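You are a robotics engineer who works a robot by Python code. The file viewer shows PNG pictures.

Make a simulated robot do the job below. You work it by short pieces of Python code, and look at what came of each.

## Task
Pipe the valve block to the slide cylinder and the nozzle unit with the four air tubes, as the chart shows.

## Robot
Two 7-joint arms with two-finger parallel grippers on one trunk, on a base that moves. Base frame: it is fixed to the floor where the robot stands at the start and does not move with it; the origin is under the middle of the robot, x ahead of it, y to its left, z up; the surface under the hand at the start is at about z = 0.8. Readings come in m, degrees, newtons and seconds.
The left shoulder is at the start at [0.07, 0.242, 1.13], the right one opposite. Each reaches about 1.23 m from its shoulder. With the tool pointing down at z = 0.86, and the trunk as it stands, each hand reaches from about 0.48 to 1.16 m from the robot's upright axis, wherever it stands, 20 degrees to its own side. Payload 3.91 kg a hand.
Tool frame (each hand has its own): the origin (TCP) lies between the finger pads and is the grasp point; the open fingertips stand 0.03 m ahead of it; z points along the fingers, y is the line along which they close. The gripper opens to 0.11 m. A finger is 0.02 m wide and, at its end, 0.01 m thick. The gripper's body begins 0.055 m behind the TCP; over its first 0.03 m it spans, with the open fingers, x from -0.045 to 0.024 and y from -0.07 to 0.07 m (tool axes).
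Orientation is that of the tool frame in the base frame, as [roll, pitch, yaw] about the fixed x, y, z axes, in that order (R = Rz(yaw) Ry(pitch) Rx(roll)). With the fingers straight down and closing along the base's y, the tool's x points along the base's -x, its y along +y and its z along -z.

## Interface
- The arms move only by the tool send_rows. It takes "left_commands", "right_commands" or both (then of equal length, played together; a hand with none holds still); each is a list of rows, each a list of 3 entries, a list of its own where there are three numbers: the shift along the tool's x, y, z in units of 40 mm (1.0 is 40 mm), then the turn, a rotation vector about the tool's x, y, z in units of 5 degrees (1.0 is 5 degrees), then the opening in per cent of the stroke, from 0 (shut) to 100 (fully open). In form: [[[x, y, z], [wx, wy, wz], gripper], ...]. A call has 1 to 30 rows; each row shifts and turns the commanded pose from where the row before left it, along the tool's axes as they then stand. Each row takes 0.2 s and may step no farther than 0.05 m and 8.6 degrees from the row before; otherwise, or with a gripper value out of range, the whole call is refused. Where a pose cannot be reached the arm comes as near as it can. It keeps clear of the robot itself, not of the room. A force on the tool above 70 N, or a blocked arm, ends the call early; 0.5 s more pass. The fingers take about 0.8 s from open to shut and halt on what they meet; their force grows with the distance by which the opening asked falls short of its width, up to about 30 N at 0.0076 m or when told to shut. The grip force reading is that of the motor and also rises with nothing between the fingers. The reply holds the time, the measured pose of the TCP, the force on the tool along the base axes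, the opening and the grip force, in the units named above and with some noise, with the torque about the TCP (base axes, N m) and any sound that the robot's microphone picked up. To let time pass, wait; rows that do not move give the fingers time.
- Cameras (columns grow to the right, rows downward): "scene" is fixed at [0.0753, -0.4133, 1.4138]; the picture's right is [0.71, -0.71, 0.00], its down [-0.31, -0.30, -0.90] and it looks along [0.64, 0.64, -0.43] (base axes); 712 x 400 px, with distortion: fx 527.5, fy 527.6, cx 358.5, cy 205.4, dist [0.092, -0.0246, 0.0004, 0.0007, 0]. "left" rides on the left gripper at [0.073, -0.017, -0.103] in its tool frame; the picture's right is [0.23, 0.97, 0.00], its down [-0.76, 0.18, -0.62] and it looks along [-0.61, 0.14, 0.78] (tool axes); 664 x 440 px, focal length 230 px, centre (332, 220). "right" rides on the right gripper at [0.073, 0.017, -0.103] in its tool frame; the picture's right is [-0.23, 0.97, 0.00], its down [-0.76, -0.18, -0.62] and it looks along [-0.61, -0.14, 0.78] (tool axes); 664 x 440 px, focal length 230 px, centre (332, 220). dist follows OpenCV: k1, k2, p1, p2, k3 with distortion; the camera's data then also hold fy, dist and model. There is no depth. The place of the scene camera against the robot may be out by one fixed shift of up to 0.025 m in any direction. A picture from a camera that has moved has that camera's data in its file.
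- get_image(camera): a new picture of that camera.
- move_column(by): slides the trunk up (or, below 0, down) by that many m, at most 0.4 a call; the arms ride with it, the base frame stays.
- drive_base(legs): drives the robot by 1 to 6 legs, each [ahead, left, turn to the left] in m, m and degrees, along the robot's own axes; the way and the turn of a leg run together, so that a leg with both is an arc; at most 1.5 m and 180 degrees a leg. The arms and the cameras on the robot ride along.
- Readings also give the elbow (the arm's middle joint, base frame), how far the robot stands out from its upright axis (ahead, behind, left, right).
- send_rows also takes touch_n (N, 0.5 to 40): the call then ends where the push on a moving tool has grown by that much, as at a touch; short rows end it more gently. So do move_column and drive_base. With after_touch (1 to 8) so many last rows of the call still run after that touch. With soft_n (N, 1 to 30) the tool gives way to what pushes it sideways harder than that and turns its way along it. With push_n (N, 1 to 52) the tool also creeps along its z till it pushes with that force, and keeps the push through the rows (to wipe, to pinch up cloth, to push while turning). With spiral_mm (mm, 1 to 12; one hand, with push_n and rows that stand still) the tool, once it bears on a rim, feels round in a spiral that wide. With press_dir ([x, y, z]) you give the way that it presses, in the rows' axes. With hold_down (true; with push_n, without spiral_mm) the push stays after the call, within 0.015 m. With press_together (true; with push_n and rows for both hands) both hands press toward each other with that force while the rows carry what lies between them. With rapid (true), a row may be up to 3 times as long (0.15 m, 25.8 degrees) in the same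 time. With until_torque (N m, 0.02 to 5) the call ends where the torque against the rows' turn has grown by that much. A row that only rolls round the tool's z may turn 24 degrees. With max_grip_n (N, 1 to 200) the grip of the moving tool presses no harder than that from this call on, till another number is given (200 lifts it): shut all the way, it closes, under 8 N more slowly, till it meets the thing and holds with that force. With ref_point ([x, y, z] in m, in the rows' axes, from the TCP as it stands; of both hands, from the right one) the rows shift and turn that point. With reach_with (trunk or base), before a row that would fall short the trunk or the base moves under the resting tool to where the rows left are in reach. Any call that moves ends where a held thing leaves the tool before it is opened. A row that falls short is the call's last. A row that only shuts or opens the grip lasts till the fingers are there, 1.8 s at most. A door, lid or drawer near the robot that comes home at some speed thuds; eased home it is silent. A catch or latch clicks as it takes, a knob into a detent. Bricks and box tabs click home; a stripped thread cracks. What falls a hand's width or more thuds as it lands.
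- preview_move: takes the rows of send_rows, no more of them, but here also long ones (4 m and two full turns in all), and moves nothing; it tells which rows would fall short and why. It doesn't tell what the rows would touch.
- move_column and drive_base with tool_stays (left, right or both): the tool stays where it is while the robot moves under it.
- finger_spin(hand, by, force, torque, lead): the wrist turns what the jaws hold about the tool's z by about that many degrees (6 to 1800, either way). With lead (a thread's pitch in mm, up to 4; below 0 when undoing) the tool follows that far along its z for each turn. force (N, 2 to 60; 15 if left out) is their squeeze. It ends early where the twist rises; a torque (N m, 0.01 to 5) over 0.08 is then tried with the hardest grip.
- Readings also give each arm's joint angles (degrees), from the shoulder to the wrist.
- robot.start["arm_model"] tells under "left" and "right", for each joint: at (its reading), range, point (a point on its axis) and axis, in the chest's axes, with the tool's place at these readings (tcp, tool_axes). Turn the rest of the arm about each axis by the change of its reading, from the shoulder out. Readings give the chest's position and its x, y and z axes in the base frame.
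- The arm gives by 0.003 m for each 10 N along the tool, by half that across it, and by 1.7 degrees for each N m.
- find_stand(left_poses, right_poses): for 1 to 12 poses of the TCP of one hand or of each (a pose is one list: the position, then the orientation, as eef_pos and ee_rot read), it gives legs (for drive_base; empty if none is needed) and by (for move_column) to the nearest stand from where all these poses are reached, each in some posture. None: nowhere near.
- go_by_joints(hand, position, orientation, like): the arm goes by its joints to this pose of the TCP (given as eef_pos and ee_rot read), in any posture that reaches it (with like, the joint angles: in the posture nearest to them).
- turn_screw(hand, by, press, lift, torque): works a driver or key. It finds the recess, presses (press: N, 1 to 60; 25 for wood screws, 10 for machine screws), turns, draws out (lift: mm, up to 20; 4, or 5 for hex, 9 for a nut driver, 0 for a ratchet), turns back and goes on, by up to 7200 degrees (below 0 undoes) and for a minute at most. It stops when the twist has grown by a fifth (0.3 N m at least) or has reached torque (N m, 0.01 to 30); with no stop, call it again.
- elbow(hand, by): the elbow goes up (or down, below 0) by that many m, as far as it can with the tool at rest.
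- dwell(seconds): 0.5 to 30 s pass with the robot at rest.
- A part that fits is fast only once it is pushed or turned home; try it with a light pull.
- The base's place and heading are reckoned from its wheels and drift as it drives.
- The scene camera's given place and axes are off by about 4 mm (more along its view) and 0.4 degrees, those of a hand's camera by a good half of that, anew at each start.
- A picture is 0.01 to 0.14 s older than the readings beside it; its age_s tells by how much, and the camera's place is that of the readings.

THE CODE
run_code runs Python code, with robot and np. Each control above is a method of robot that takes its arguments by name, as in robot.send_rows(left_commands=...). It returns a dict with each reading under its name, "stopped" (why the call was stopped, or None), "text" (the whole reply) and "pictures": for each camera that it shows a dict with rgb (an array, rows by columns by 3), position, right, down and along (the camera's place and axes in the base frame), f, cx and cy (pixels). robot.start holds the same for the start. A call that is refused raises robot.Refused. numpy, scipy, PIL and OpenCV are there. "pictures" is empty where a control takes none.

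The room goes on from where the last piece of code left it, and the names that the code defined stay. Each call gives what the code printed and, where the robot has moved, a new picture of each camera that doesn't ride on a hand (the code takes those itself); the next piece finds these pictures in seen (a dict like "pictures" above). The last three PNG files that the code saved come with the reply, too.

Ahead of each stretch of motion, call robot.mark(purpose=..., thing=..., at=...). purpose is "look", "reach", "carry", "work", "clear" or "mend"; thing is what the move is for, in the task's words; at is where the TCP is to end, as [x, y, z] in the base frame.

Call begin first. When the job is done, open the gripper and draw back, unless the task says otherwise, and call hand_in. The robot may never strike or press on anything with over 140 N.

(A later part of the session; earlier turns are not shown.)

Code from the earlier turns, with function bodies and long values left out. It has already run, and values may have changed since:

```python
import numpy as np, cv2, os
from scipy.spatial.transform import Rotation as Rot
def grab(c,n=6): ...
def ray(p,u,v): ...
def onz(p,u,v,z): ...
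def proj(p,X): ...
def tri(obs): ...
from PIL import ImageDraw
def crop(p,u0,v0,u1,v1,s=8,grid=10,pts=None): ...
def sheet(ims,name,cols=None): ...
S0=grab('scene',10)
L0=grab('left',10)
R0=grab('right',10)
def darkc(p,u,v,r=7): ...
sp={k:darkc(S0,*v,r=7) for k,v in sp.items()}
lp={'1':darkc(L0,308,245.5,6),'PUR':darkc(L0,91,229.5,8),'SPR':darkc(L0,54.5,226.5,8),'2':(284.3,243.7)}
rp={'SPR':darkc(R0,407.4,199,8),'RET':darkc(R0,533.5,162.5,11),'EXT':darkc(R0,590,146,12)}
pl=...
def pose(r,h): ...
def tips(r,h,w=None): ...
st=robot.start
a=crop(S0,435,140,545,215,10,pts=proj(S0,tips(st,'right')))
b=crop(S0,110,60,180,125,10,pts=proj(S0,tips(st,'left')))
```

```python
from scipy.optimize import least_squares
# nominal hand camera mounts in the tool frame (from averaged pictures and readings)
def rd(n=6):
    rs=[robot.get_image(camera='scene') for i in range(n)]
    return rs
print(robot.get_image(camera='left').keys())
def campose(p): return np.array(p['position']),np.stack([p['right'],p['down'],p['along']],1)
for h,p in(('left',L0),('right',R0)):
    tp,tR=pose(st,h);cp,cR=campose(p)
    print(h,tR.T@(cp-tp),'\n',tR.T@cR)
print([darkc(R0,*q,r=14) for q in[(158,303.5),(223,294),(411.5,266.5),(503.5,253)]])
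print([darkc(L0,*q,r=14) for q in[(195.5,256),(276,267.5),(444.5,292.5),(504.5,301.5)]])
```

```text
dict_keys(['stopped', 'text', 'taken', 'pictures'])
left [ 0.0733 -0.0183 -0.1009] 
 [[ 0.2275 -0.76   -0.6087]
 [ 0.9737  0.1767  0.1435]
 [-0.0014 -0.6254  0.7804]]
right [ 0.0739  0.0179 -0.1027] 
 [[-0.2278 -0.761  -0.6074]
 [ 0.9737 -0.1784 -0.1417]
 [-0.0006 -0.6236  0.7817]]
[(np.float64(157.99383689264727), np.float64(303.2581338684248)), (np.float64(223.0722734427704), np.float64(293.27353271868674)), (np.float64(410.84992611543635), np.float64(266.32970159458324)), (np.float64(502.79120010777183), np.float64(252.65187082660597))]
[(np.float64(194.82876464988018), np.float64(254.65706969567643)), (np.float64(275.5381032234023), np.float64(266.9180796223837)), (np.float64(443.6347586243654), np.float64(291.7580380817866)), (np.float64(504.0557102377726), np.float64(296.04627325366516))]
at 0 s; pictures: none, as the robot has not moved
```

View /workdir/runs/start0/d.png

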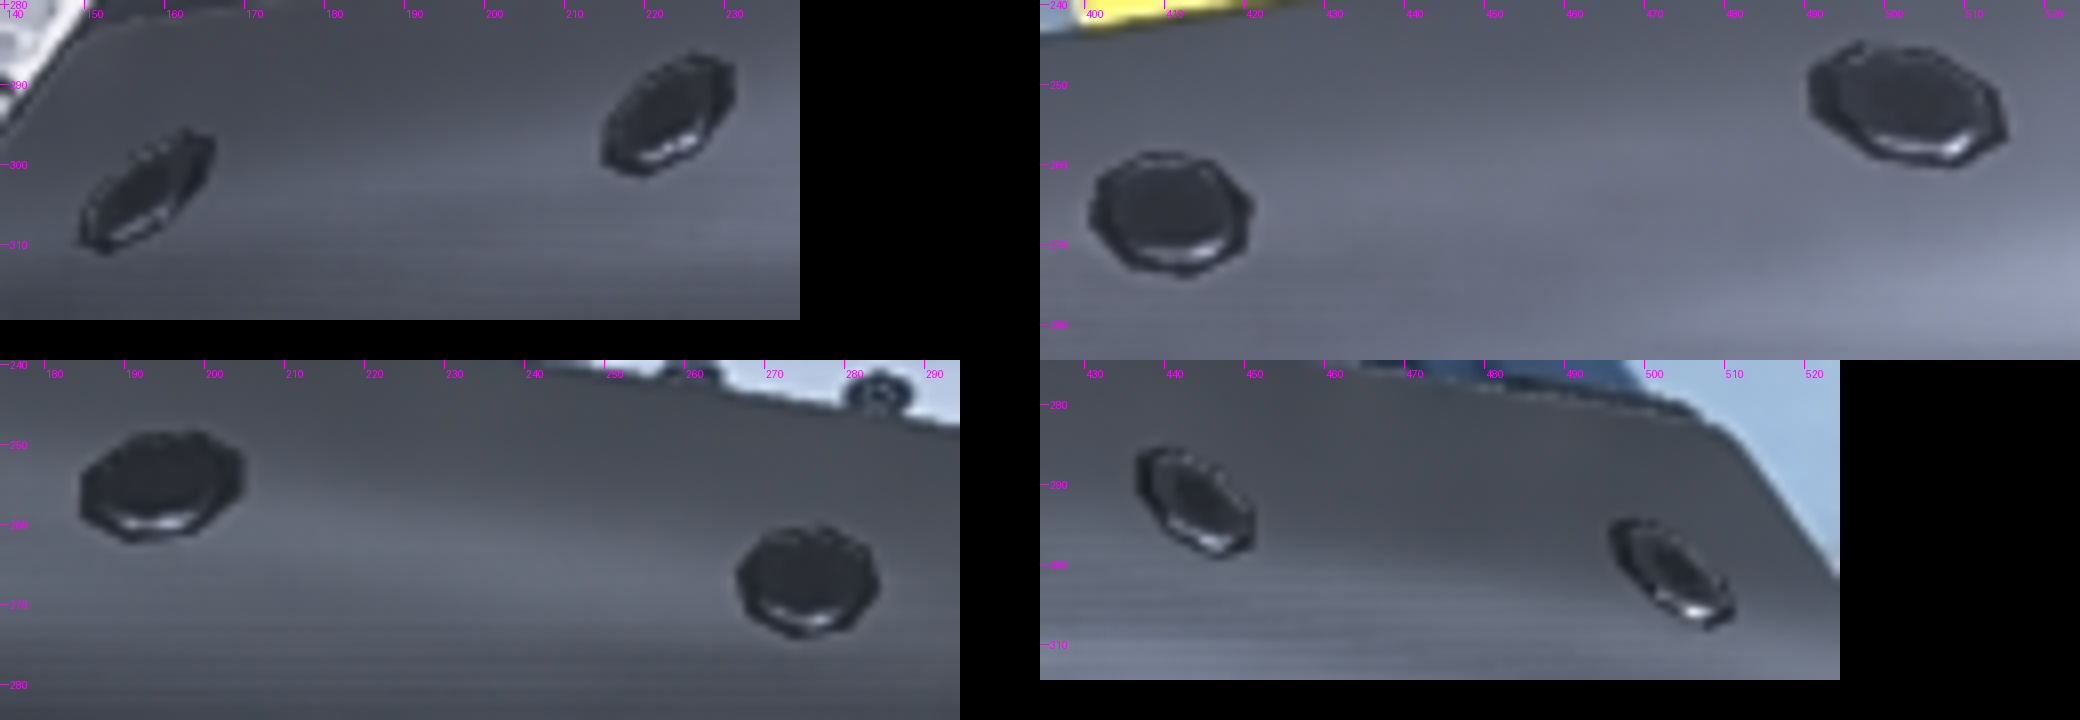

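```python
for i in range(4):
    for h in('left','right'):
        p=robot.get_image(camera=h)['pictures'][h]; print(h,p['position'],p['along'],p['right'],end=' | ')
    print()
r=robot.dwell(seconds=0.5); print(r['text'])
for h in('left','right'):
    p=robot.get_image(camera=h)['pictures'][h]
    tp,tR=pose(r,h);cp,cR=campose(p)
    print(h,tR.T@(cp-tp),'\n',tR.T@cR)
```

```text
left [0.4532 0.6415 1.2453] [ 0.6073  0.1421 -0.7817] [-0.2275  0.9737  0.0001] | right [0.6663 0.0073 1.2084] [ 0.606  -0.1431 -0.7825] [ 0.2278  0.9737 -0.0015] | 
left [0.4532 0.6415 1.2453] [ 0.6073  0.1421 -0.7817] [-0.2275  0.9737  0.0001] | right [0.6663 0.0073 1.2084] [ 0.606  -0.1431 -0.7825] [ 0.2278  0.9737 -0.0015] | 
left [0.4532 0.6415 1.2453] [ 0.6073  0.1421 -0.7817] [-0.2275  0.9737  0.0001] | right [0.6663 0.0073 1.2084] [ 0.606  -0.1431 -0.7825] [ 0.2278  0.9737 -0.0015] | 
left [0.4532 0.6415 1.2453] [ 0.6073  0.1421 -0.7817] [-0.2275  0.9737  0.0001] | right [0.6663 0.0073 1.2084] [ 0.606  -0.1431 -0.7825] [ 0.2278  0.9737 -0.0015] | 
clock: 0.5
left_eef_pos: [0.526, 0.6599, 1.1441]
left_ee_rot: [-179.9, -0.1, 180.0]
left_force: [-0.6, 0.2, 0.3]
left_mean force: [-0.02, 0.25, 0.15]
left_wrist_torque: [-0.01, -0.02, 0.0]
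left_gripper_width: 0.1101
left_finger_force: 0.0
left_joint angles: [25.8, 109.6, -16.0, 112.1, 110.3, -93.0, 15.7]
left_elbow: [0.0254, 0.7558, 1.3011]
right_eef_pos: [0.7398, -0.0111, 1.1052]
right_ee_rot: [-179.9, -0.1, -180.0]
right_force: [0.5, 0.6, -0.1]
right_mean force: [0.17, 0.25, -0.27]
right_wrist_torque: [-0.03, 0.0, -0.02]
right_gripper_width: 0.11
right_finger_force: 0.1
right_joint angles: [86.8, 26.4, -67.1, 101.1, -89.0, 111.4, -105.7]
right_elbow: [0.5676, -0.4513, 1.1141]
trunk travel left (down, up): [-0.575, 0.365]
robot x, y, heading: [-0.0004, -0.001, 0.1]
stands out: [0.796, 0.27, 0.848, 0.537]
chest position: [0.0092, 0.0037, 1.1294]
chest axes: [[1.0, 0.0, -0.0075], [0.0, 1.0, -0.0037], [0.0075, 0.0036, 1.0]]
left [ 0.0732 -0.0182 -0.1009] 
 [[ 0.2278 -0.7605 -0.608 ]
 [ 0.9737  0.1776  0.1428]
 [-0.0005 -0.6245  0.781 ]]
right [ 0.0737  0.018  -0.1028] 
 [[-0.2279 -0.7616 -0.6067]
 [ 0.9737 -0.1779 -0.1424]
 [ 0.0005 -0.6231  0.7822]]
at 1 s; pictures: scene
```

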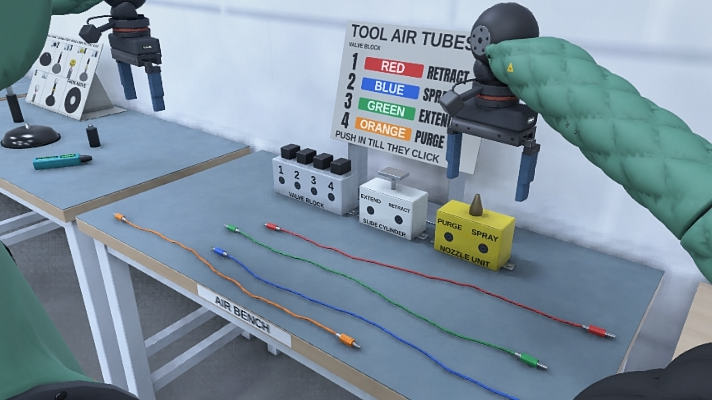

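```python
MNT={}
for h,p in(('left',L0),('right',R0)):
    cp,cR=campose(p); ts=[];Rs=[]
    for q in(st,r):
        tp,tR=pose(q,h); ts.append(tR.T@(cp-tp)); Rs.append(tR.T@cR)
    U,_,Vt=np.linalg.svd(np.mean(Rs,0)); MNT[h]=(np.mean(ts,0),U@Vt)
def orth(M):
    U,_,Vt=np.linalg.svd(M); return U@Vt
def toolof(p,h):
    cp,cR=campose(p); tR=orth(cR)@MNT[h][1].T
    return cp-tR@MNT[h][0],tR
S0['cam']='scene';L0['cam']='left';R0['cam']='right'
def corr(p,c):
    cp,cR=campose(p); cR=orth(cR); q=dict(p)
    q['position']=cp+cR@c[:3]; M=cR@Rot.from_rotvec(c[3:6]).as_matrix()
    q['right'],q['down'],q['along']=M.T
    return q
OBS=[]  # (pic,name,u,v,sigma)
for k,v in sp.items(): OBS.append((S0,k,*v,0.3))
for k,v in lp.items(): OBS.append((L0,k,*v,0.4))
for k,v in rp.items(): OBS.append((R0,k,*v,0.4))
for k,o in pl.items():
    for p,u,v in o: OBS.append((p,'p_'+k,u,v,0.7))
# tool-frame points: (pic,hand,xyz or name,u,v,sigma)
TOB=[(R0,(0.01,-.055,.03),244.6,185.3),(R0,(-0.01,-.055,.03),257.4,209.2),(R0,(0.01,.055,.03),421.5,146.6),(R0,(-0.01,.055,.03),421.2,176.5),
     (L0,(0.01,-.055,.03),252.8,152.5),(L0,(0.01,.055,.03),421.3,188.6),(L0,(-0.01,.055,.03),409.2,211)]
SCR=[(R0,[(158,303.4),(223,293.7),(410.9,266.2),(502.9,252.7)]),(L0,[(194.7,255.3),(275.4,267.2),(443.9,292.2),(503.5,301.1)])]
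FT=[('right',(0,.06,.03),452.3,175.3),('right',(0,-.06,.03),520.8,198.2),('left',(0,.06,.03),131.2,97.7),('left',(0,-.06,.03),159.4,109.4)]
T0={'left':toolof(L0,'left'),'right':toolof(R0,'right')}
PORTS=['1','2','3','4','EXT','RET','PUR','SPR']
CAL={k:np.zeros(6) for k in('scene','left','right')}; PT={}
def BA(verbose=True):
    global CAL,PT,EX
    names=sorted({o[1] for o in OBS})
    X0=[]
    for n in names:
        if n in PT: X0.append(PT[n])
        else:
            o=[o for o in OBS if o[1]==n][0]; X0.append(onz(o[0],o[2],o[3],0.84 if n in PORTS else 0.81))
    x0=np.r_[CAL['scene'],CAL['left'],CAL['right'],[0.024,-0.065,0.025,0.045,0.84,0.81,0,0,0],np.ravel(X0)]
    def f(x,show=False):
        C=dict(scene=x[:6],left=x[6:12],right=x[12:18]); e=x[18:27]; X=dict(zip(names,x[27:].reshape(-1,3)))
        res=[C['scene'][:3]/0.015,C['scene'][3:]/np.radians(0.4)]
        for h in('left','right'): res+=[C[h][:3]/0.0025,C[h][3:]/np.radians(0.3)]
        cache={}
        def cp(p):
            if id(p) not in cache: cache[id(p)]=corr(p,C[p['cam']])
            return cache[id(p)]
        for p,n,u,v,s in OBS:
            d=proj(cp(p),X[n])[0]-(u,v); res.append(d/s)
            if show and np.abs(d).max()>1.5*s: print(p['cam'],n,d.round(2))
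        res.append(e[6:9]/0.0005)
        for p,xyz,u,v in TOB:
            tp,tR=toolof(p,p['cam']); xyz=np.array(xyz)+np.sign(xyz)*e[6:9]
            d=proj(cp(p),tp+tR@xyz)[0]-(u,v); res.append(d/0.5)
            if show: print('tool',p['cam'],xyz,d.round(2))
        res.append([(e[0]-0.024)/0.003])
        for p,uv in SCR:
            tp,tR=toolof(p,p['cam'])
            for y,q in zip((-e[3],-e[2],e[2],e[3]),uv):
                d=proj(cp(p),tp+tR@np.array([e[0],y,e[1]]))[0]-q; res.append(d/0.6)
                if show: print('screw',p['cam'],d.round(2))
        for h,xyz,u,v in FT:
            d=proj(cp(S0),T0[h][0]+T0[h][1]@np.array(xyz))[0]-(u,v); res.append(d/0.8)
            if show: print('ft',h,d.round(2))
        for n in names:
            if n in PORTS: res.append([(X[n][2]-e[4])/0.001])
            if n.startswith('p_'): res.append([(X[n][2]-e[5])/0.001])
        res.append((X['1']-2*X['2']+X['3'])/0.0002); res.append((X['2']-2*X['3']+X['4'])/0.0002)
        return np.concatenate([np.ravel(a) for a in res])
    s=least_squares(f,x0,x_scale=0.001,loss='soft_l1',f_scale=2)
    x=s.x; CAL=dict(scene=x[:6],left=x[6:12],right=x[12:18]); EX=x[18:27]; PT.update(dict(zip(names,x[27:].reshape(-1,3))))
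    if verbose:
        f(x,verbose>1); cov=np.linalg.inv(s.jac.T@s.jac); sd=np.sqrt(np.diag(cov))
        print('cost',s.cost,len(s.fun)-len(x))
        for i,k in enumerate(CAL): print(k,CAL[k][:3]*1000,np.degrees(CAL[k][3:]),'sd',(sd[6*i:6*i+3]*1000).round(1),np.degrees(sd[6*i+3:6*i+6]).round(2))
        print(EX)
        for i,n in enumerate(names): print(n,PT[n],(sd[27+3*i:30+3*i]*1000).round(1))
BA(2)
```

```text
tool right [ 0.0098 -0.0556  0.03  ] [0.15 0.01]
tool right [-0.0098 -0.0556  0.03  ] [ 0.17 -0.04]
tool right [0.0098 0.0556 0.03  ] [-0.04  0.21]
tool right [-0.0098  0.0556  0.03  ] [-0.01 -0.12]
tool left [ 0.0098 -0.0556  0.03  ] [ 0.09 -0.14]
tool left [0.0098 0.0556 0.03  ] [ 0.25 -0.03]
tool left [-0.0098  0.0556  0.03  ] [-0.16  0.27]
screw right [-0.28  0.15]
screw right [0.15 0.18]
screw right [ 0.14 -0.1 ]
screw right [-0.21 -0.16]
screw left [-0.06  0.01]
screw left [0.01 0.07]
screw left [-0.06 -0.01]
screw left [-0.08 -0.1 ]
ft right [-0.07  0.41]
ft right [-0.42 -0.18]
ft left [-0.26 -0.15]
ft left [-0.49 -0.31]
cost 9.084814973443683 65
scene [-13.3087   6.3342  13.2804] [-0.255   0.3122 -0.2176] sd [3.8 3.4 2.6] [0.2  0.2  0.12]
left [-2.3755  0.5758 -3.5466] [-0.0063 -0.1745 -0.0848] sd [0.4 0.6 1.2] [0.16 0.14 0.08]
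right [-0.9493  1.5344  4.5628] [0.0239 0.0668 0.0493] sd [0.4 0.6 1.1] [0.18 0.13 0.09]
[ 0.0235 -0.0639  0.025   0.0456  0.8439  0.8065 -0.0002  0.0006 -0.    ]
1 [0.8597 0.6712 0.8438] [2.  1.4 2.1]
2 [0.867  0.6136 0.8438] [1.8 1.3 2. ]
3 [0.8742 0.5559 0.8439] [1.9 1.6 2. ]
4 [0.8814 0.4983 0.844 ] [2.3 2.1 2.1]
EXT [0.8973 0.377  0.844 ] [2.  1.8 2.2]
PUR [0.9241 0.1685 0.8439] [1.9 1.  2. ]
RET [0.9076 0.2972 0.844 ] [2.  1.5 2.2]
SPR [0.9344 0.089  0.8439] [1.9 0.9 2.1]
p_bL [0.5724 0.5218 0.8065] [1.4 1.3 1.7]
p_gL [0.6503 0.5937 0.8066] [1.6 1.4 1.7]
p_gR [ 0.7422 -0.1242  0.8064] [1.4 1.1 1.7]
p_oL [0.4924 0.8363 0.8065] [1.5 1.8 1.8]
p_rL [0.722  0.5345 0.8067] [1.8 1.5 1.8]
p_rR [ 0.8915 -0.1683  0.8065] [2.1 1.5 1.8]
at 1 s; pictures: none, as the robot has not moved
```

```python
def C(p): return corr(p,CAL[p['cam']])
Sc,Lc,Rc=C(S0),C(L0),C(R0)
zp=0.8065
ends={'rR':(Rc,(262.6,201.6),(267.8,199.3),(279.8,194),(284,192.2)),'gR':(Rc,(250.3,122),(257,119.2),(271.8,113),(277.5,110.6)),'bR':(Rc,(181,77.3),(188.3,74.5),(203.3,67),(209,64)),
'bL':(Lc,(268.5,104.8),(259.6,103.7),(244.3,102),(238.5,101.3)),'gL':(Lc,(302.5,155.2),(294.8,154.3),(281.4,153),(276.4,152.6)),'oL':(Lc,(453.6,101.2),(446,100.3),(431,98.2),(425,97.3)),
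'oR':(Sc,(359.6,346.8),(352.4,342.8),(340.3,335.7),(335.6,333.4)),'rR2':(Sc,(615,336),(605,333.2),(588,328),(582,325.6)),'gR2':(Sc,(546.3,367.2),(537,363),(520.5,356),(514.5,353))}
for k,(p,*uv) in ends.items():
    X=np.array([onz(p,*q,zp) for q in uv]); d=X[0]-X[3]
    print(k,'centre',(X[1]+X[2])/2,'yaw',np.degrees(np.arctan2(d[1],d[0])).round(1),'lens',(np.linalg.norm(np.diff(X,axis=0),axis=1)*1000).round(1))
dI=np.array([PT['1'][1]-PT['SPR'][1],PT['SPR'][0]-PT['1'][0],0]);dI/=np.linalg.norm(dI);lat=np.array([-dI[1],dI[0],0]);print(dI,np.degrees(np.arctan2(dI[1],dI[0])))
for k in PORTS: print(k,(PT[k]-PT['1'])@dI,(PT[k]-PT['1'])@lat)
def onface(p,u,v,back=0):
    o,d=ray(p,u,v); X=o+d*((PT['1']+back*dI-o)@dI)/(d@dI); return X
for n,q,b in[('vb top',(341,179.5),0),('vb bottom',(341,214),0),('solenoid top',(339.5,164),0.012),('sl top',(412,202),0),('sl bot',(410,239.5),0),('noz top',(501,230),0),('noz bot',(496,270.5),0)]:
    print(n,onface(Sc,*q,b))
print('nozzle tip',*tri([(Sc,476.8,193.5),(Lc,41,271.5)]))
print('plate corner',*tri([(Sc,399.7,177),(Rc,588.5,199.5)]),*tri([(Sc,377.5,171.3),(Rc,642,186)]))
print('table',onz(Sc,77,217,0.8),onz(Sc,664,271,0.8),onz(Lc,510,68,0.8),onz(Rc,120,7,0.8))
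```

```text
rR centre [ 0.8922 -0.1695  0.8065] yaw -77.5 lens [13.2 29.6 10.1]
gR centre [ 0.7429 -0.1251  0.8065] yaw -83.0 lens [12.8 27.6 10.4]
bR centre [ 0.6618 -0.1976  0.8065] yaw -84.0 lens [12.7 27.  10.1]
bL centre [0.5724 0.5215 0.8065] yaw 97.0 lens [15.4 26.4  9.9]
gL centre [0.6505 0.5934 0.8065] yaw 97.2 lens [15.4 26.7  9.9]
oL centre [0.493  0.8363 0.8065] yaw 96.4 lens [13.7 27.1 10.8]
oR centre [0.5654 0.1156 0.8065] yaw -84.3 lens [15.5 27.5 10.2]
rR2 centre [ 0.8905 -0.1682  0.8065] yaw -75.4 lens [15.2 26.5  9.9]
gR2 centre [ 0.7414 -0.1238  0.8065] yaw -82.4 lens [14.6 26.4 10.3]
[0.9919 0.1272 0.    ] 7.308138048599838
1 0.0 0.0
2 -0.00016700580497559445 -0.05808534159211111
3 -0.0003246248995696435 -0.11617356308514724
4 -0.00048000379792971157 -0.174261475150757
EXT -0.0002249334856264315 -0.2965694357332713
RET -7.091427098892406e-05 -0.37701401056116496
PUR -0.00015307213775724027 -0.506787024066002
SPR 0.0 -0.5870120826563354
vb top [0.8862 0.4652 0.8993]
vb bottom [0.886  0.4662 0.8048]
solenoid top [0.8963 0.4807 0.9326]
sl top [0.9121 0.2632 0.8984]
sl bot [0.9121 0.263  0.8028]
noz top [0.9386 0.0562 0.8977]
noz bot [0.9388 0.0551 0.8027]
nozzle tip [0.9626 0.1341 0.944 ] [0.8, 0.8]
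plate corner [0.9173 0.3058 0.9442] [0.3, 0.3] [0.9128 0.3694 0.9406] [0.4, 0.4]
table [0.4242 0.9141 0.8   ] [ 1.187  -0.1803  0.8   ] [0.4254 0.9293 0.8   ] [ 0.5772 -0.2557  0.8   ]
at 1 s; pictures: none, as the robot has not moved
```

```python
TH=np.radians(20)
def Rtool(yaw,th=None):
    th=TH if th is None else th
    f=np.array([np.cos(np.radians(yaw)),np.sin(np.radians(yaw)),0]);u=np.array([0,0,1.])
    z=f*np.sin(th)-u*np.cos(th); x=-f*np.cos(th)-u*np.sin(th)
    return np.stack([x,np.cross(z,x),z],1)
GF,GU=0.0115,-0.0258   # plug centre from the TCP: forward, up
def tcp_for(centre,yaw):
    f=np.array([np.cos(np.radians(yaw)),np.sin(np.radians(yaw)),0])
    return np.array(centre)-GF*f-np.array([0,0,GU]),Rtool(yaw)
def now(h):
    return toolof(robot.get_image(camera=h)['pictures'][h],h)
def rows_from(p0,R0_,poses,grips):
    rows=[];p,R=p0,R0_
    for (q,Q),g in zip(poses,grips):
        rows.append([list(map(float,R.T@(q-p)/0.04)),list(map(float,np.degrees(Rot.from_matrix(R.T@Q).as_rotvec())/5)),float(g)]);p,R=q,Q
    return rows
YI=np.degrees(np.arctan2(dI[1],dI[0]))
X=np.array([onz(Sc,*q,zp) for q in[(264,223.7),(279.3,228.4)]]);print('rL yaw',np.degrees(np.arctan2(*(X[0]-X[1])[1::-1])))
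PLUG={'red':((PT['p_rL'],100),(PT['p_rR'],-76.5)),'green':((PT['p_gL'],97),(PT['p_gR'],-83)),'blue':((PT['p_bL'],97),(np.array([.6618,-.1976,zp]),-84)),'orange':((PT['p_oL'],96.5),(np.array([.5654,.1156,zp]),-84))}
JOB={'red':('1','RET'),'green':('3','EXT'),'blue':('2','SPR'),'orange':('4','PUR')}
for col in JOB:
    kw={}
    for i,h in enumerate(('left','right')):
        a=tcp_for(*PLUG[col][i]); b=tcp_for(PT[JOB[col][i]]-0.0135*dI,YI)
        kw[h+'_commands']=rows_from(*now(h),[a,b],[30,30])
    print(col,robot.preview_move(**kw)['text'])
```

```text
rL yaw 104.20850962195723
red every row is in reach
green every row is in reach
blue every row is in reach
orange every row is in reach
at 1 s; pictures: scene
```

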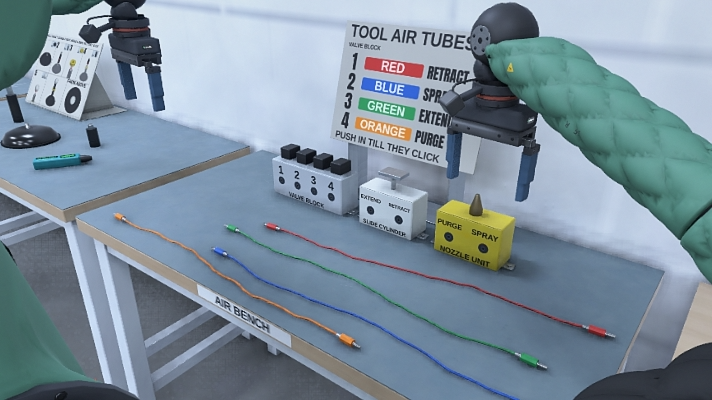

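```python
from scipy.special import comb
def bez(cps,s):
    cps=np.array(cps);n=len(cps)-1
    return sum(comb(n,i)*s**i*(1-s)**(n-i)*cps[i] for i in range(n+1))
def ease(t): return 0.5*(t*t*(3-2*t))+0.5*(0.5-0.5*np.cos(np.pi*t)) if False else t*t*(3-2*t)
def path(start,goal,via,n,rwin=(0,1)):
    (p0,R0_),(p1,R1)=start,goal
    cps=[p0]+list(via)+[p1]; ss=np.linspace(0,1,300); pts=np.array([bez(cps,s) for s in ss])
    L=np.r_[0,np.cumsum(np.linalg.norm(np.diff(pts,axis=0),axis=1))]+ss*1e-9
    rv=Rot.from_matrix(R0_.T@R1).as_rotvec(); out=[]
    for k in range(1,n+1):
        t=k/n; e=0.75*ease(t)+0.25*t
        q=bez(cps,np.interp(e*L[-1],L,ss))
        tr=np.clip((t-rwin[0])/(rwin[1]-rwin[0]),0,1); er=0.6*ease(tr)+0.4*tr
        out.append((q,R0_@Rot.from_rotvec(rv*er).as_matrix()))
    return out
GR={'left':100,'right':100}
def show(r,hs=('left','right')):
    print('t',r['clock'],'stopped',r['stopped'])
    for h in hs: print(' ',h,r[h+'_eef_pos'],r[h+'_ee_rot'],'F',r[h+'_force'],r.get(h+'_mean force'),'T',r[h+'_wrist_torque'],'w',r[h+'_gripper_width'],r[h+'_finger_force'],r[h+'_joint angles'])
    known=('clock','left_','right_','trunk','robot x','stands','chest')
    for l in r['text'].split('\n'):
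        if not l.startswith(known): print('  >>',l)
def build(goals,n,via={},grip={},rwin=(0,1),gwin=(0,1),hold=0):
    kw={}
    for h,g in goals.items():
        s=now(h); ps=path(s,g,via.get(h,[]),n,rwin)
        g1=grip.get(h,GR[h]); gs=[GR[h]+(g1-GR[h])*np.clip((k/n-gwin[0])/(gwin[1]-gwin[0]),0,1) for k in range(1,n+1)]
        rows=rows_from(*s,ps,gs)+[[[0,0,0],[0,0,0],float(g1)]]*hold
        kw[h+'_commands']=rows
    return kw
def stats(kw):
    for k,rows in kw.items():
        if k.endswith('commands'): print(k,len(rows),'max step',round(max(np.linalg.norm(r[0]) for r in rows)*40,1),'mm',round(max(np.linalg.norm(r[1]) for r in rows)*5,1),'deg')
def send(kw,**o):
    r=robot.send_rows(**kw,**o)
    for h in GR:
        if h+'_commands' in kw: GR[h]=kw[h+'_commands'][-1][2]
    show(r,[h for h in GR if h+'_commands' in kw]); return r
def err(goals):
    for h,(p,R) in goals.items():
        q,Q=now(h); print(' err',h,((q-p)*1000).round(1),np.degrees(Rot.from_matrix(Q@R.T).as_rotvec()).round(2))
def G(h,n=5):
    p=grab(h,n); p['cam']=h; return p
UP=np.array([0,0,1.])
HOV=0.04
goals={}
for i,h in enumerate(('left','right')):
    c,y=PLUG['red'][i]; y=103 if i==0 else y
    p,R=tcp_for(c,y); goals[h]=(p+UP*HOV,R)
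via={h:[goals[h][0]+UP*0.12] for h in goals}
kw=build(goals,18,via,{'left':30,'right':30}); stats(kw); print(robot.preview_move(**kw)['text'])
robot.mark(purpose='reach',thing='both ends of the red tube',at=list(map(float,goals['left'][0])))
r=send(kw); err(goals)
L1,R1=G('left'),G('right')
sheet([crop(L1,0,0,664,300,2,50),crop(R1,0,0,664,300,2,50)],'h1.png',1)
```

```text
left_commands 18 max step 28.6 mm 7.5 deg
right_commands 18 max step 24.9 mm 5.7 deg
every row is in reach
t 5.4 stopped None
  left [0.7238, 0.5224, 0.8749] [179.9, 19.9, -77.2] F [0.0, -0.9, -0.6] None T [-0.02, -0.02, -0.01] w 0.0329 0.1 [-45.4, 135.8, 15.3, 104.5, 100.7, -62.5, 141.6]
  right [0.8871, -0.1568, 0.8735] [179.9, 20.2, 103.4] F [-0.3, 0.3, -0.2] None T [-0.03, -0.03, 0.0] w 0.0331 0.1 [88.8, 30.7, -95.6, 86.8, -106.1, 96.9, -47.4]
  >> left joints allow a turn about the tool's z of: [310.0, -30.0]
  >> right joints allow a turn about the tool's z of: [230.0, -120.0]
 err left [ 0.4 -2.3  2.3] [-0.17 -0.17 -0.12]
 err right [-2.6 -0.4  1.8] [-0.13 -0.27  0.2 ]
at 5 s; pictures: scene, h1.png
```

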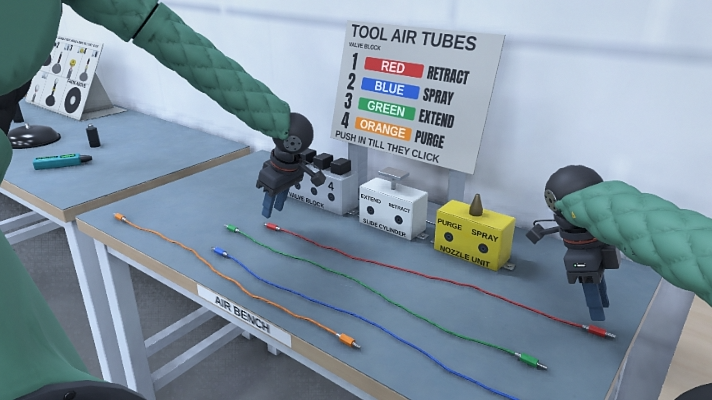

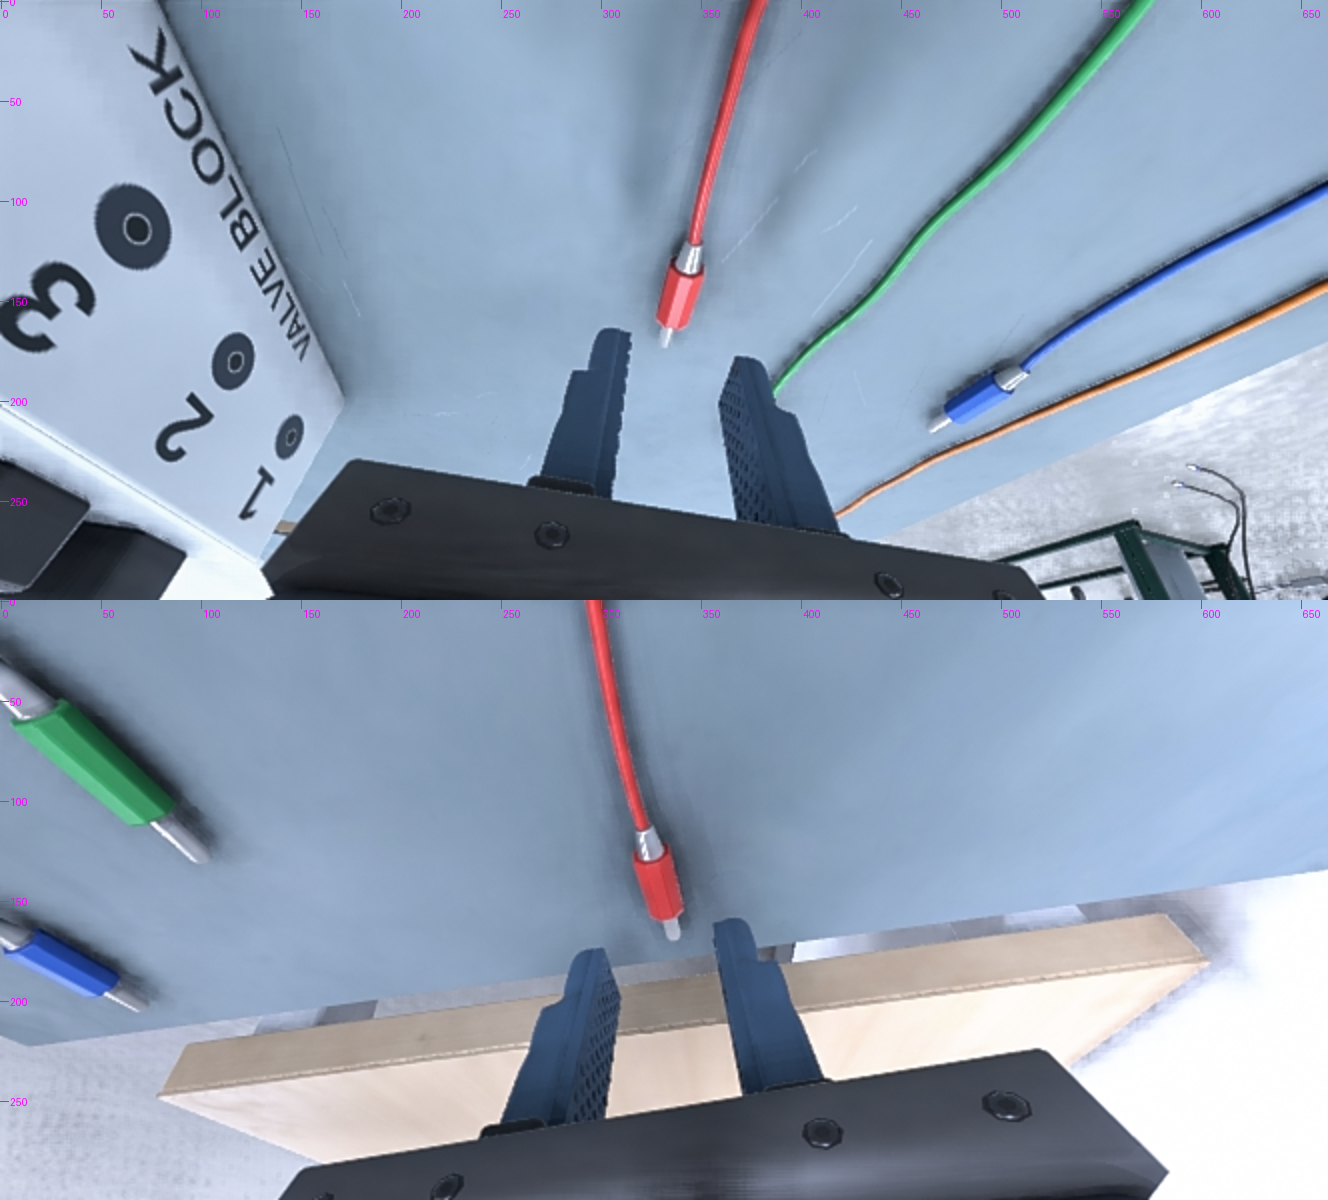

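```python
sheet([crop(L1,315,110,365,180,10,5),crop(R1,305,105,355,175,10,5),crop(L1,35,80,105,150,10,5),crop(L1,95,160,165,235,9,5)],'h2.png',2)
print(proj(C(L1),[PT[k] for k in '123']),proj(C(L1),PT['p_rL']),proj(C(R1),PT['p_rR']))
print([darkc(L1,*q) for q in[(66,112,26),(116,180,18),(144,218,14)]])
```

```text
[[145.5394 217.6148]
 [117.9932 179.7797]
 [ 69.4457 113.1365]] [[340.2728 147.8867]] [[331.0521 140.5597]]
[(np.float64(65.96700915323817), np.float64(112.99163054907788)), (np.float64(116.08552129486337), np.float64(180.20704723240974)), (np.float64(144.25725518688003), np.float64(218.01167743787755))]
at 5 s; pictures: h2.png
```

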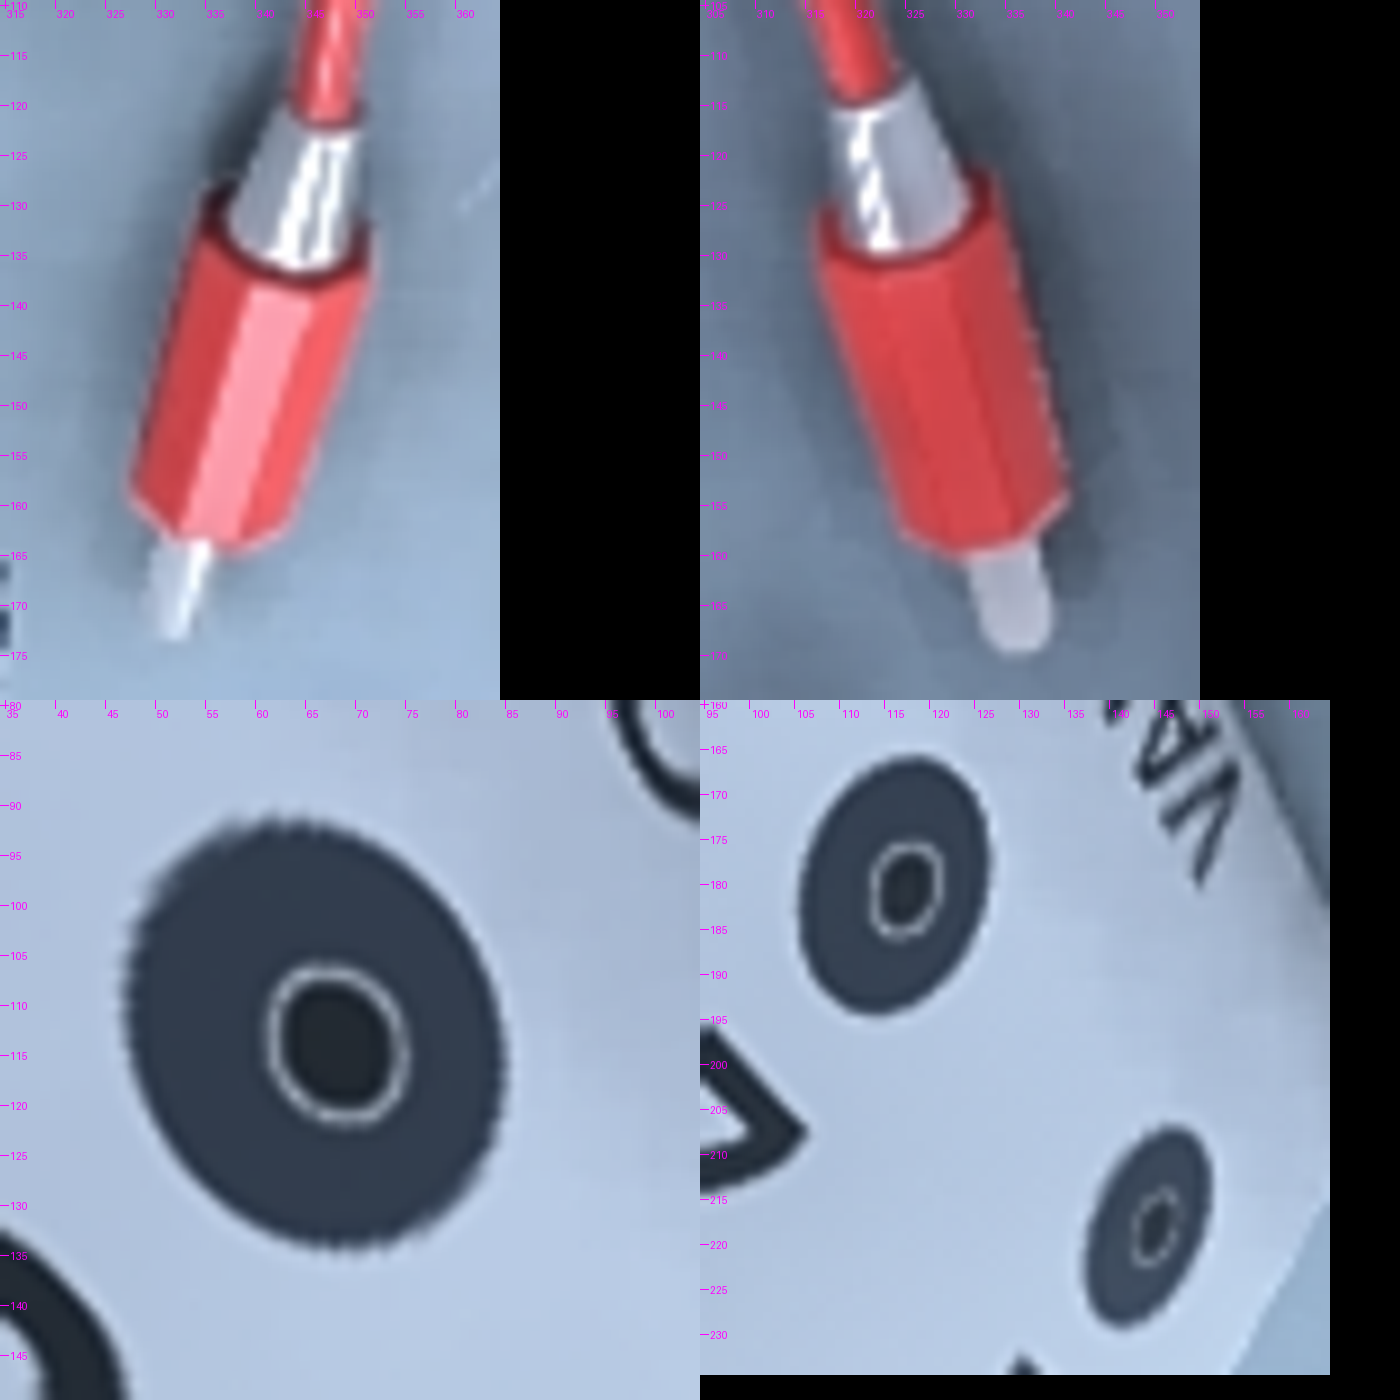

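```python
from scipy.optimize import minimize
DIM=dict(D=0.0135,Lb=0.027,Ls=0.015,ds=0.006,Lf=0.010,df0=0.011,df1=0.0075)
def axes(yaw,pitch=0):
    y,p=np.radians(yaw),np.radians(pitch)
    a=np.array([np.cos(y)*np.cos(p),np.sin(y)*np.cos(p),np.sin(p)]);l=np.array([-np.sin(y),np.cos(y),0]);return a,l,np.cross(a,l)
def ring(c,a,l,u,t,rad,n=16,ph=0):
    an=np.arange(n)*2*np.pi/n+ph; return c+a*t+rad*(np.outer(np.cos(an),l)+np.outer(np.sin(an),u))
def plugparts(c,yaw,pitch=0,D=None):
    D=D or DIM; a,l,u=axes(yaw,pitch); h=D['Lb']/2; rb=D['D']/2/np.cos(np.pi/8)
    return dict(body=[ring(c,a,l,u,-h,rb,8,np.pi/8),ring(c,a,l,u,h,rb,8,np.pi/8)],
      fer=[ring(c,a,l,u,-h,D['df0']/2),ring(c,a,l,u,-h-D['Lf'],D['df1']/2)],
      spi=[ring(c,a,l,u,h,D['ds']/2),ring(c,a,l,u,h+D['Ls']-0.001,D['ds']/2),ring(c,a,l,u,h+D['Ls'],D['ds']/2-0.001)],
      tube=[ring(c,a,l,u,-h-0.004,0.0075),ring(c,a,l,u,-h-0.05,0.012)])
def sdf(uv,grid):
    H=cv2.convexHull(uv.astype(np.float32))[:,0].astype(float); cen=H.mean(0)
    e=np.roll(H,-1,0)-H; n=np.stack([e[:,1],-e[:,0]],1); n/=np.linalg.norm(n,axis=1)[:,None]+1e-12
    n*=np.sign(((H-cen)*n).sum(1))[:,None]
    return (grid@n.T-(H*n).sum(1)).max(-1)
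def soft(d,w=0.55): return 1/(1+np.exp(np.clip(d/w*1.7,-30,30)))
def chroma(rgb,col):
    r,g,b=[rgb[...,i].astype(float) for i in range(3)]; s=r+g+b+30
    return {'red':(r-(g+b)/2)/s,'green':(g-(r+b)/2)/s,'blue':(b-(r+g)/2)/s,'orange':(r-b)/s}[col]
def colmask(p,col,win,frac=0.55):
    u0,v0,u1,v1=win; ch=chroma(p['rgb'][v0:v1,u0:u1],col); bg=np.median(ch); fg=np.percentile(ch[ch>bg+0.3*(ch.max()-bg)],30)
    return np.clip((ch-bg)/(fg-bg),0,1)
def fitplug(p,col,c,yaw,free=(),verbose=True):
    pc=C(p); uv=proj(pc,np.vstack(plugparts(c,yaw)['body'])); win=(int(max(0,uv[:,0].min()-12)),int(max(0,uv[:,1].min()-12)),int(min(p['rgb'].shape[1],uv[:,0].max()+12)),int(uv[:,1].max()+12))
    M=colmask(p,col,win); yy,xx=np.mgrid[win[1]:win[3],win[0]:win[2]]; grid=np.stack([xx,yy],-1).astype(float)
    x=np.r_[c[:2]*1000,yaw,[DIM[k]*1000 for k in free]]
    for w in(2,0.6,0.6):
        D=dict(DIM);D.update({k:v/1000 for k,v in zip(free,x[3:])})
        P_=plugparts(np.r_[x[:2]/1000,c[2]],x[2],0,D); W=(sdf(proj(pc,np.vstack(P_['tube'])),grid)>1)&(sdf(proj(pc,np.vstack(P_['fer'])),grid)>2)&(sdf(proj(pc,np.vstack(P_['body'])),grid)<8)
        def f(x):
            D=dict(DIM);D.update({k:v/1000 for k,v in zip(free,x[3:])})
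            P_=plugparts(np.r_[x[:2]/1000,c[2]],x[2],0,D)
            m=soft(sdf(proj(pc,np.vstack(P_['body'])),grid),w)*(1-soft(sdf(proj(pc,np.vstack(P_['fer'])),grid),w))
            W2=W|(soft(sdf(proj(pc,np.vstack(P_['body'])),grid))>2)
            return ((m-M)*Wf).ravel()
        Wf=(W|(sdf(proj(pc,np.vstack(P_['body'])),grid)<0)).astype(float)
        s=least_squares(f,x,diff_step=None,x_scale=1,method='lm',jac=lambda x:np.stack([(f(x+0.05*e)-f(x-0.05*e))/0.1 for e in np.eye(len(x))],1)); x=s.x
    if verbose: print(col,x.round(2),'cost',round(s.cost,1))
    return np.r_[x[:2]/1000,c[2]],x[2]
def overlay(p,c,yaw,pitch=0,s=10,m=10,extra=None):
    pc=C(p); P_=plugparts(c,yaw,pitch); al=proj(pc,np.vstack(P_['body']+P_['fer']+P_['spi']))
    if extra is not None: al=np.vstack([al,proj(pc,extra)])
    u0,v0=(al.min(0)-m).astype(int);u1,v1=(al.max(0)+m).astype(int)
    im=crop(p,u0,v0,u1,v1,s,5); d=ImageDraw.Draw(im)
    for k in('body','fer','spi'):
        H=cv2.convexHull(proj(pc,np.vstack(P_[k])).astype(np.float32))[:,0]; H=(H-[u0,v0]+0.5)*s
        d.line([tuple(q) for q in np.vstack([H,H[:1]])],fill=(255,255,0))
    if extra is not None:
        for q in (proj(pc,extra)-[u0,v0]+0.5)*s: d.ellipse([q[0]-1.5,q[1]-1.5,q[0]+1.5,q[1]+1.5],fill=(0,255,255))
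    return im
for k,q in zip('321',[(68.2,113.8),(117.3,180.6),(145.0,218.1)]): OBS.append((L1,k,*q,0.4))
a=fitplug(L1,'red',PT['p_rL'],103,('D','Lb')); b=fitplug(R1,'red',PT['p_rR'],-76,('D','Lb'))
OBS.append((L1,'p_rL',*proj(C(L1),a[0])[0],0.6)); OBS.append((R1,'p_rR',*proj(C(R1),b[0])[0],0.6))
sheet([overlay(L1,*a),overlay(R1,*b)],'h3.png')
BA(2)
```

```text
red [723.43 532.87 103.31  13.39  27.02] cost 8.0
red [ 889.88 -167.63  -76.8    13.17   26.86] cost 7.3
tool right [ 0.0097 -0.0555  0.0299] [0.12 0.06]
tool right [-0.0097 -0.0555  0.0299] [0.14 0.  ]
tool right [0.0097 0.0555 0.0299] [-0.07  0.26]
tool right [-0.0097  0.0555  0.0299] [-0.05 -0.09]
tool left [ 0.0097 -0.0555  0.0299] [ 0.05 -0.16]
tool left [0.0097 0.0555 0.0299] [ 0.27 -0.15]
tool left [-0.0097  0.0555  0.0299] [-0.12  0.15]
screw right [-0.34  0.21]
screw right [0.17 0.19]
screw right [ 0.17 -0.17]
screw right [-0.23 -0.25]
screw left [-0.03  0.1 ]
screw left [-0.01  0.12]
screw left [-0.1  -0.03]
screw left [-0.07 -0.13]
ft right [-0.    0.28]
ft right [-0.26 -0.37]
ft left [-0.39 -0.15]
ft left [-0.63 -0.37]
cost 10.887743917431425 75
scene [-13.0356   7.9214  14.3658] [-0.1612  0.3007 -0.2324] sd [2.8 2.4 2. ] [0.12 0.13 0.09]
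left [-2.2262  0.4723 -3.3546] [-0.0601 -0.227  -0.0641] sd [0.3 0.4 0.8] [0.08 0.1  0.08]
right [-1.0593  1.5098  4.7377] [0.0283 0.1101 0.0605] sd [0.3 0.4 0.7] [0.12 0.09 0.08]
[ 0.0236 -0.0639  0.0249  0.0454  0.8447  0.8066 -0.0003  0.0005 -0.0001]
1 [0.8598 0.671  0.8446] [0.6 1.1 0.8]
2 [0.8669 0.6133 0.8447] [0.6 1.  0.8]
3 [0.874  0.5557 0.8448] [0.9 1.2 0.9]
4 [0.8812 0.498  0.8448] [1.3 1.6 1.2]
EXT [0.8968 0.3766 0.8448] [1.4 1.6 1.3]
PUR [0.9237 0.1685 0.8446] [1.2 0.9 1.1]
RET [0.9072 0.2969 0.8448] [1.4 1.3 1.3]
SPR [0.9339 0.089  0.8446] [1.1 0.8 1.2]
p_bL [0.5728 0.5218 0.8066] [1.1 1.2 1.2]
p_gL [0.6506 0.5937 0.8067] [1.3 1.4 1.2]
p_gR [ 0.7422 -0.1238  0.8065] [1.1 1.  1.2]
p_oL [0.493  0.8362 0.8066] [1.1 1.7 1.3]
p_rL [0.7231 0.5336 0.8062] [0.5 0.8 1. ]
p_rR [ 0.89   -0.1675  0.8068] [0.5 0.9 1.1]
at 5 s; pictures: h3.png
```

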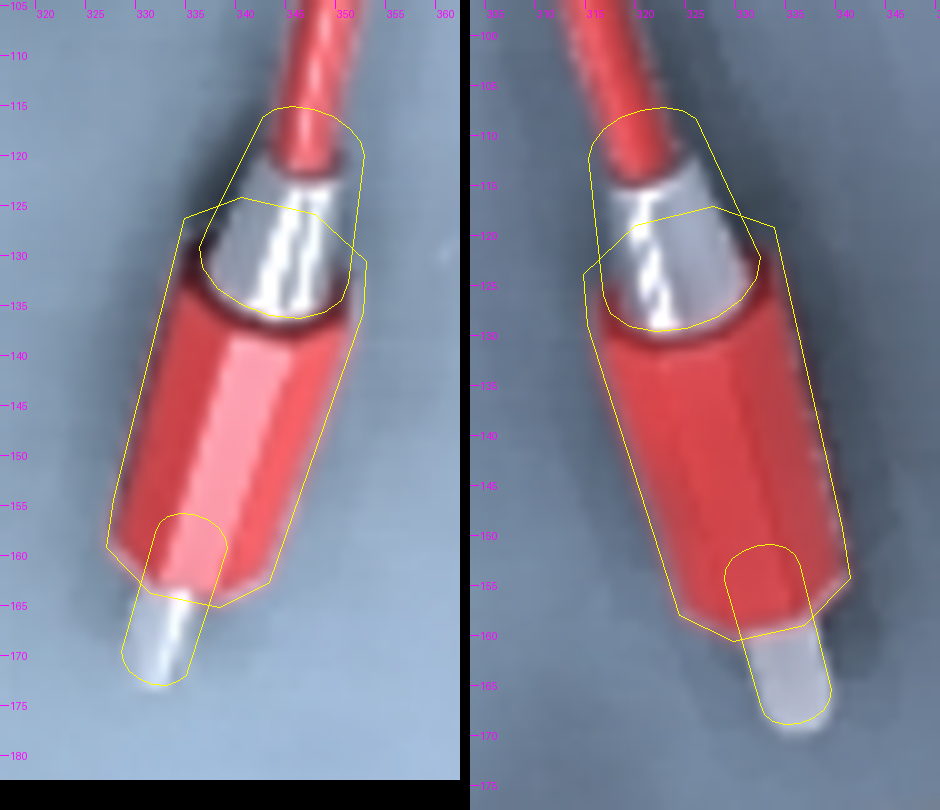

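```python
DIM.update(D=0.013,Lb=0.027,Ls=0.0155,df0=0.0105,df1=0.007,Lf=0.0095)
ZP=0.8066
a=fitplug(L1,'red',np.r_[PT['p_rL'][:2],ZP],103); b=fitplug(R1,'red',np.r_[PT['p_rR'][:2],ZP],-76.8)
goals={'left':tcp_for(*a),'right':tcp_for(*b)}
kw=build(goals,6); stats(kw)
robot.mark(purpose='reach',thing='both plugs of the red tube',at=list(map(float,goals['left'][0])))
r=send(kw); err(goals)
L2,R2=G('left'),G('right')
a2=fitplug(L2,'red',*a); b2=fitplug(R2,'red',*b)
sheet([overlay(L2,*a,m=25,s=7),overlay(R2,*b,m=25,s=7)],'h4.png')
```

```text
red [723.29 533.35 103.23] cost 8.5
red [ 889.98 -167.88  -76.7 ] cost 7.1
left_commands 6 max step 9.4 mm 0.1 deg
right_commands 6 max step 9.3 mm 0.1 deg
t 7.2 stopped None
  left [0.7247, 0.523, 0.8309] [-179.8, 20.2, -76.4] F [-0.3, 0.3, 1.5] None T [0.01, 0.03, -0.01] w 0.0329 0.1 [-49.5, 136.4, 15.3, 103.7, 98.6, -59.6, 144.2]
  right [0.8877, -0.1561, 0.8317] [-179.8, 19.7, 103.2] F [0.1, -1.2, 0.0] None T [0.01, 0.02, 0.02] w 0.0331 0.0 [86.4, 30.2, -96.4, 85.6, -107.3, 94.8, -46.8]
  >> left joints allow a turn about the tool's z of: [310.0, -30.0]
  >> right joints allow a turn about the tool's z of: [230.0, -120.0]
 err left [-2.2 -0.8 -0.6] [ 0.18 -0.28  0.18]
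 err right [-1.  -0.2  0.3] [ 0.29  0.26 -0.17]
red [722.51 531.85 103.55] cost 9.2
red [ 889.35 -167.62  -76.79] cost 11.0
at 7 s; pictures: scene, h4.png
```

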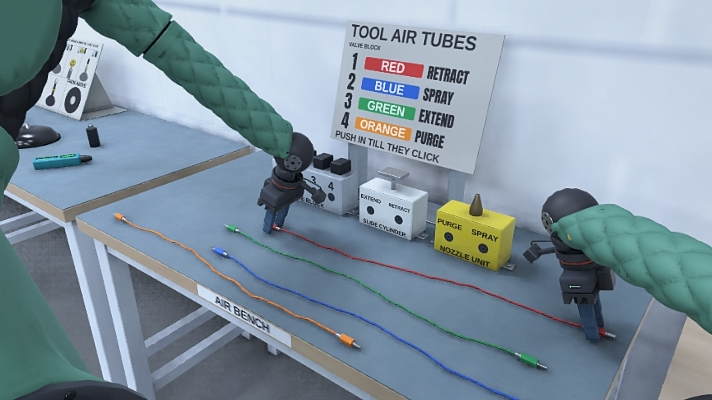

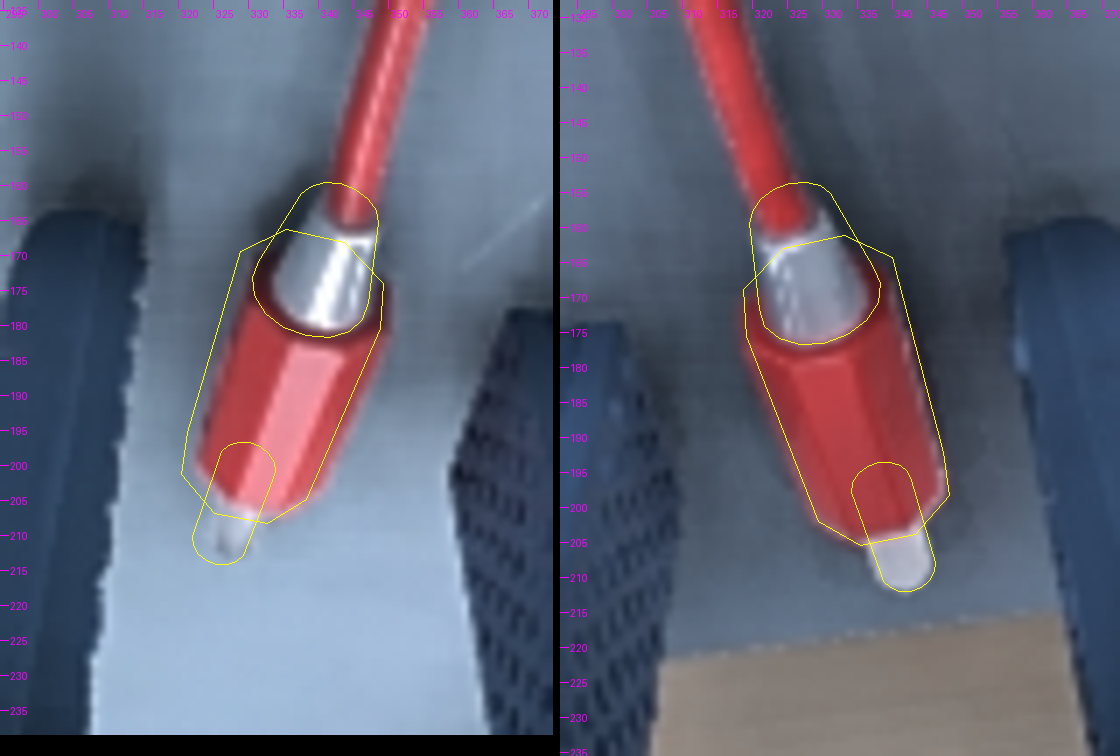

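```python
Z=[0,0,0]
robot.mark(purpose='reach',thing='both plugs of the red tube',at=list(map(float,now('left')[0])))
r=send({'left_commands':[[Z,Z,0]],'right_commands':[[Z,Z,0]]})
L3,R3=G('left'),G('right')
def nominal(p):
    tp,tR=toolof(p,p['cam']); gt=Rtool(0).T@np.array([GF,0,GU]); at=Rtool(0).T@np.array([1.,0,0]); a=tR@at
    return tp+tR@gt,np.degrees(np.arctan2(a[1],a[0])),np.degrees(np.arcsin(a[2]))
sheet([overlay(L3,*nominal(L3),m=18,s=9),overlay(R3,*nominal(R3),m=18,s=9)],'h5.png')
```

```text
t 8.0 stopped None
  left [0.7252, 0.5232, 0.8306] [-179.9, 20.2, -76.5] F [0.2, -0.1, 0.3] [0.12, -0.16, -0.08] T [0.03, -0.02, 0.02] w 0.0117 30.7 [-49.5, 136.4, 15.3, 103.6, 98.8, -59.6, 144.0]
  right [0.8882, -0.1557, 0.8313] [-179.8, 19.7, 103.2] F [0.3, -0.4, 0.1] [0.39, 0.18, 0.52] T [0.01, -0.03, -0.02] w 0.0118 29.9 [86.4, 30.1, -96.4, 85.5, -107.3, 94.8, -46.8]
  >> left joints allow a turn about the tool's z of: [310.0, -30.0]
  >> right joints allow a turn about the tool's z of: [230.0, -120.0]
at 8 s; pictures: scene, h5.png
```

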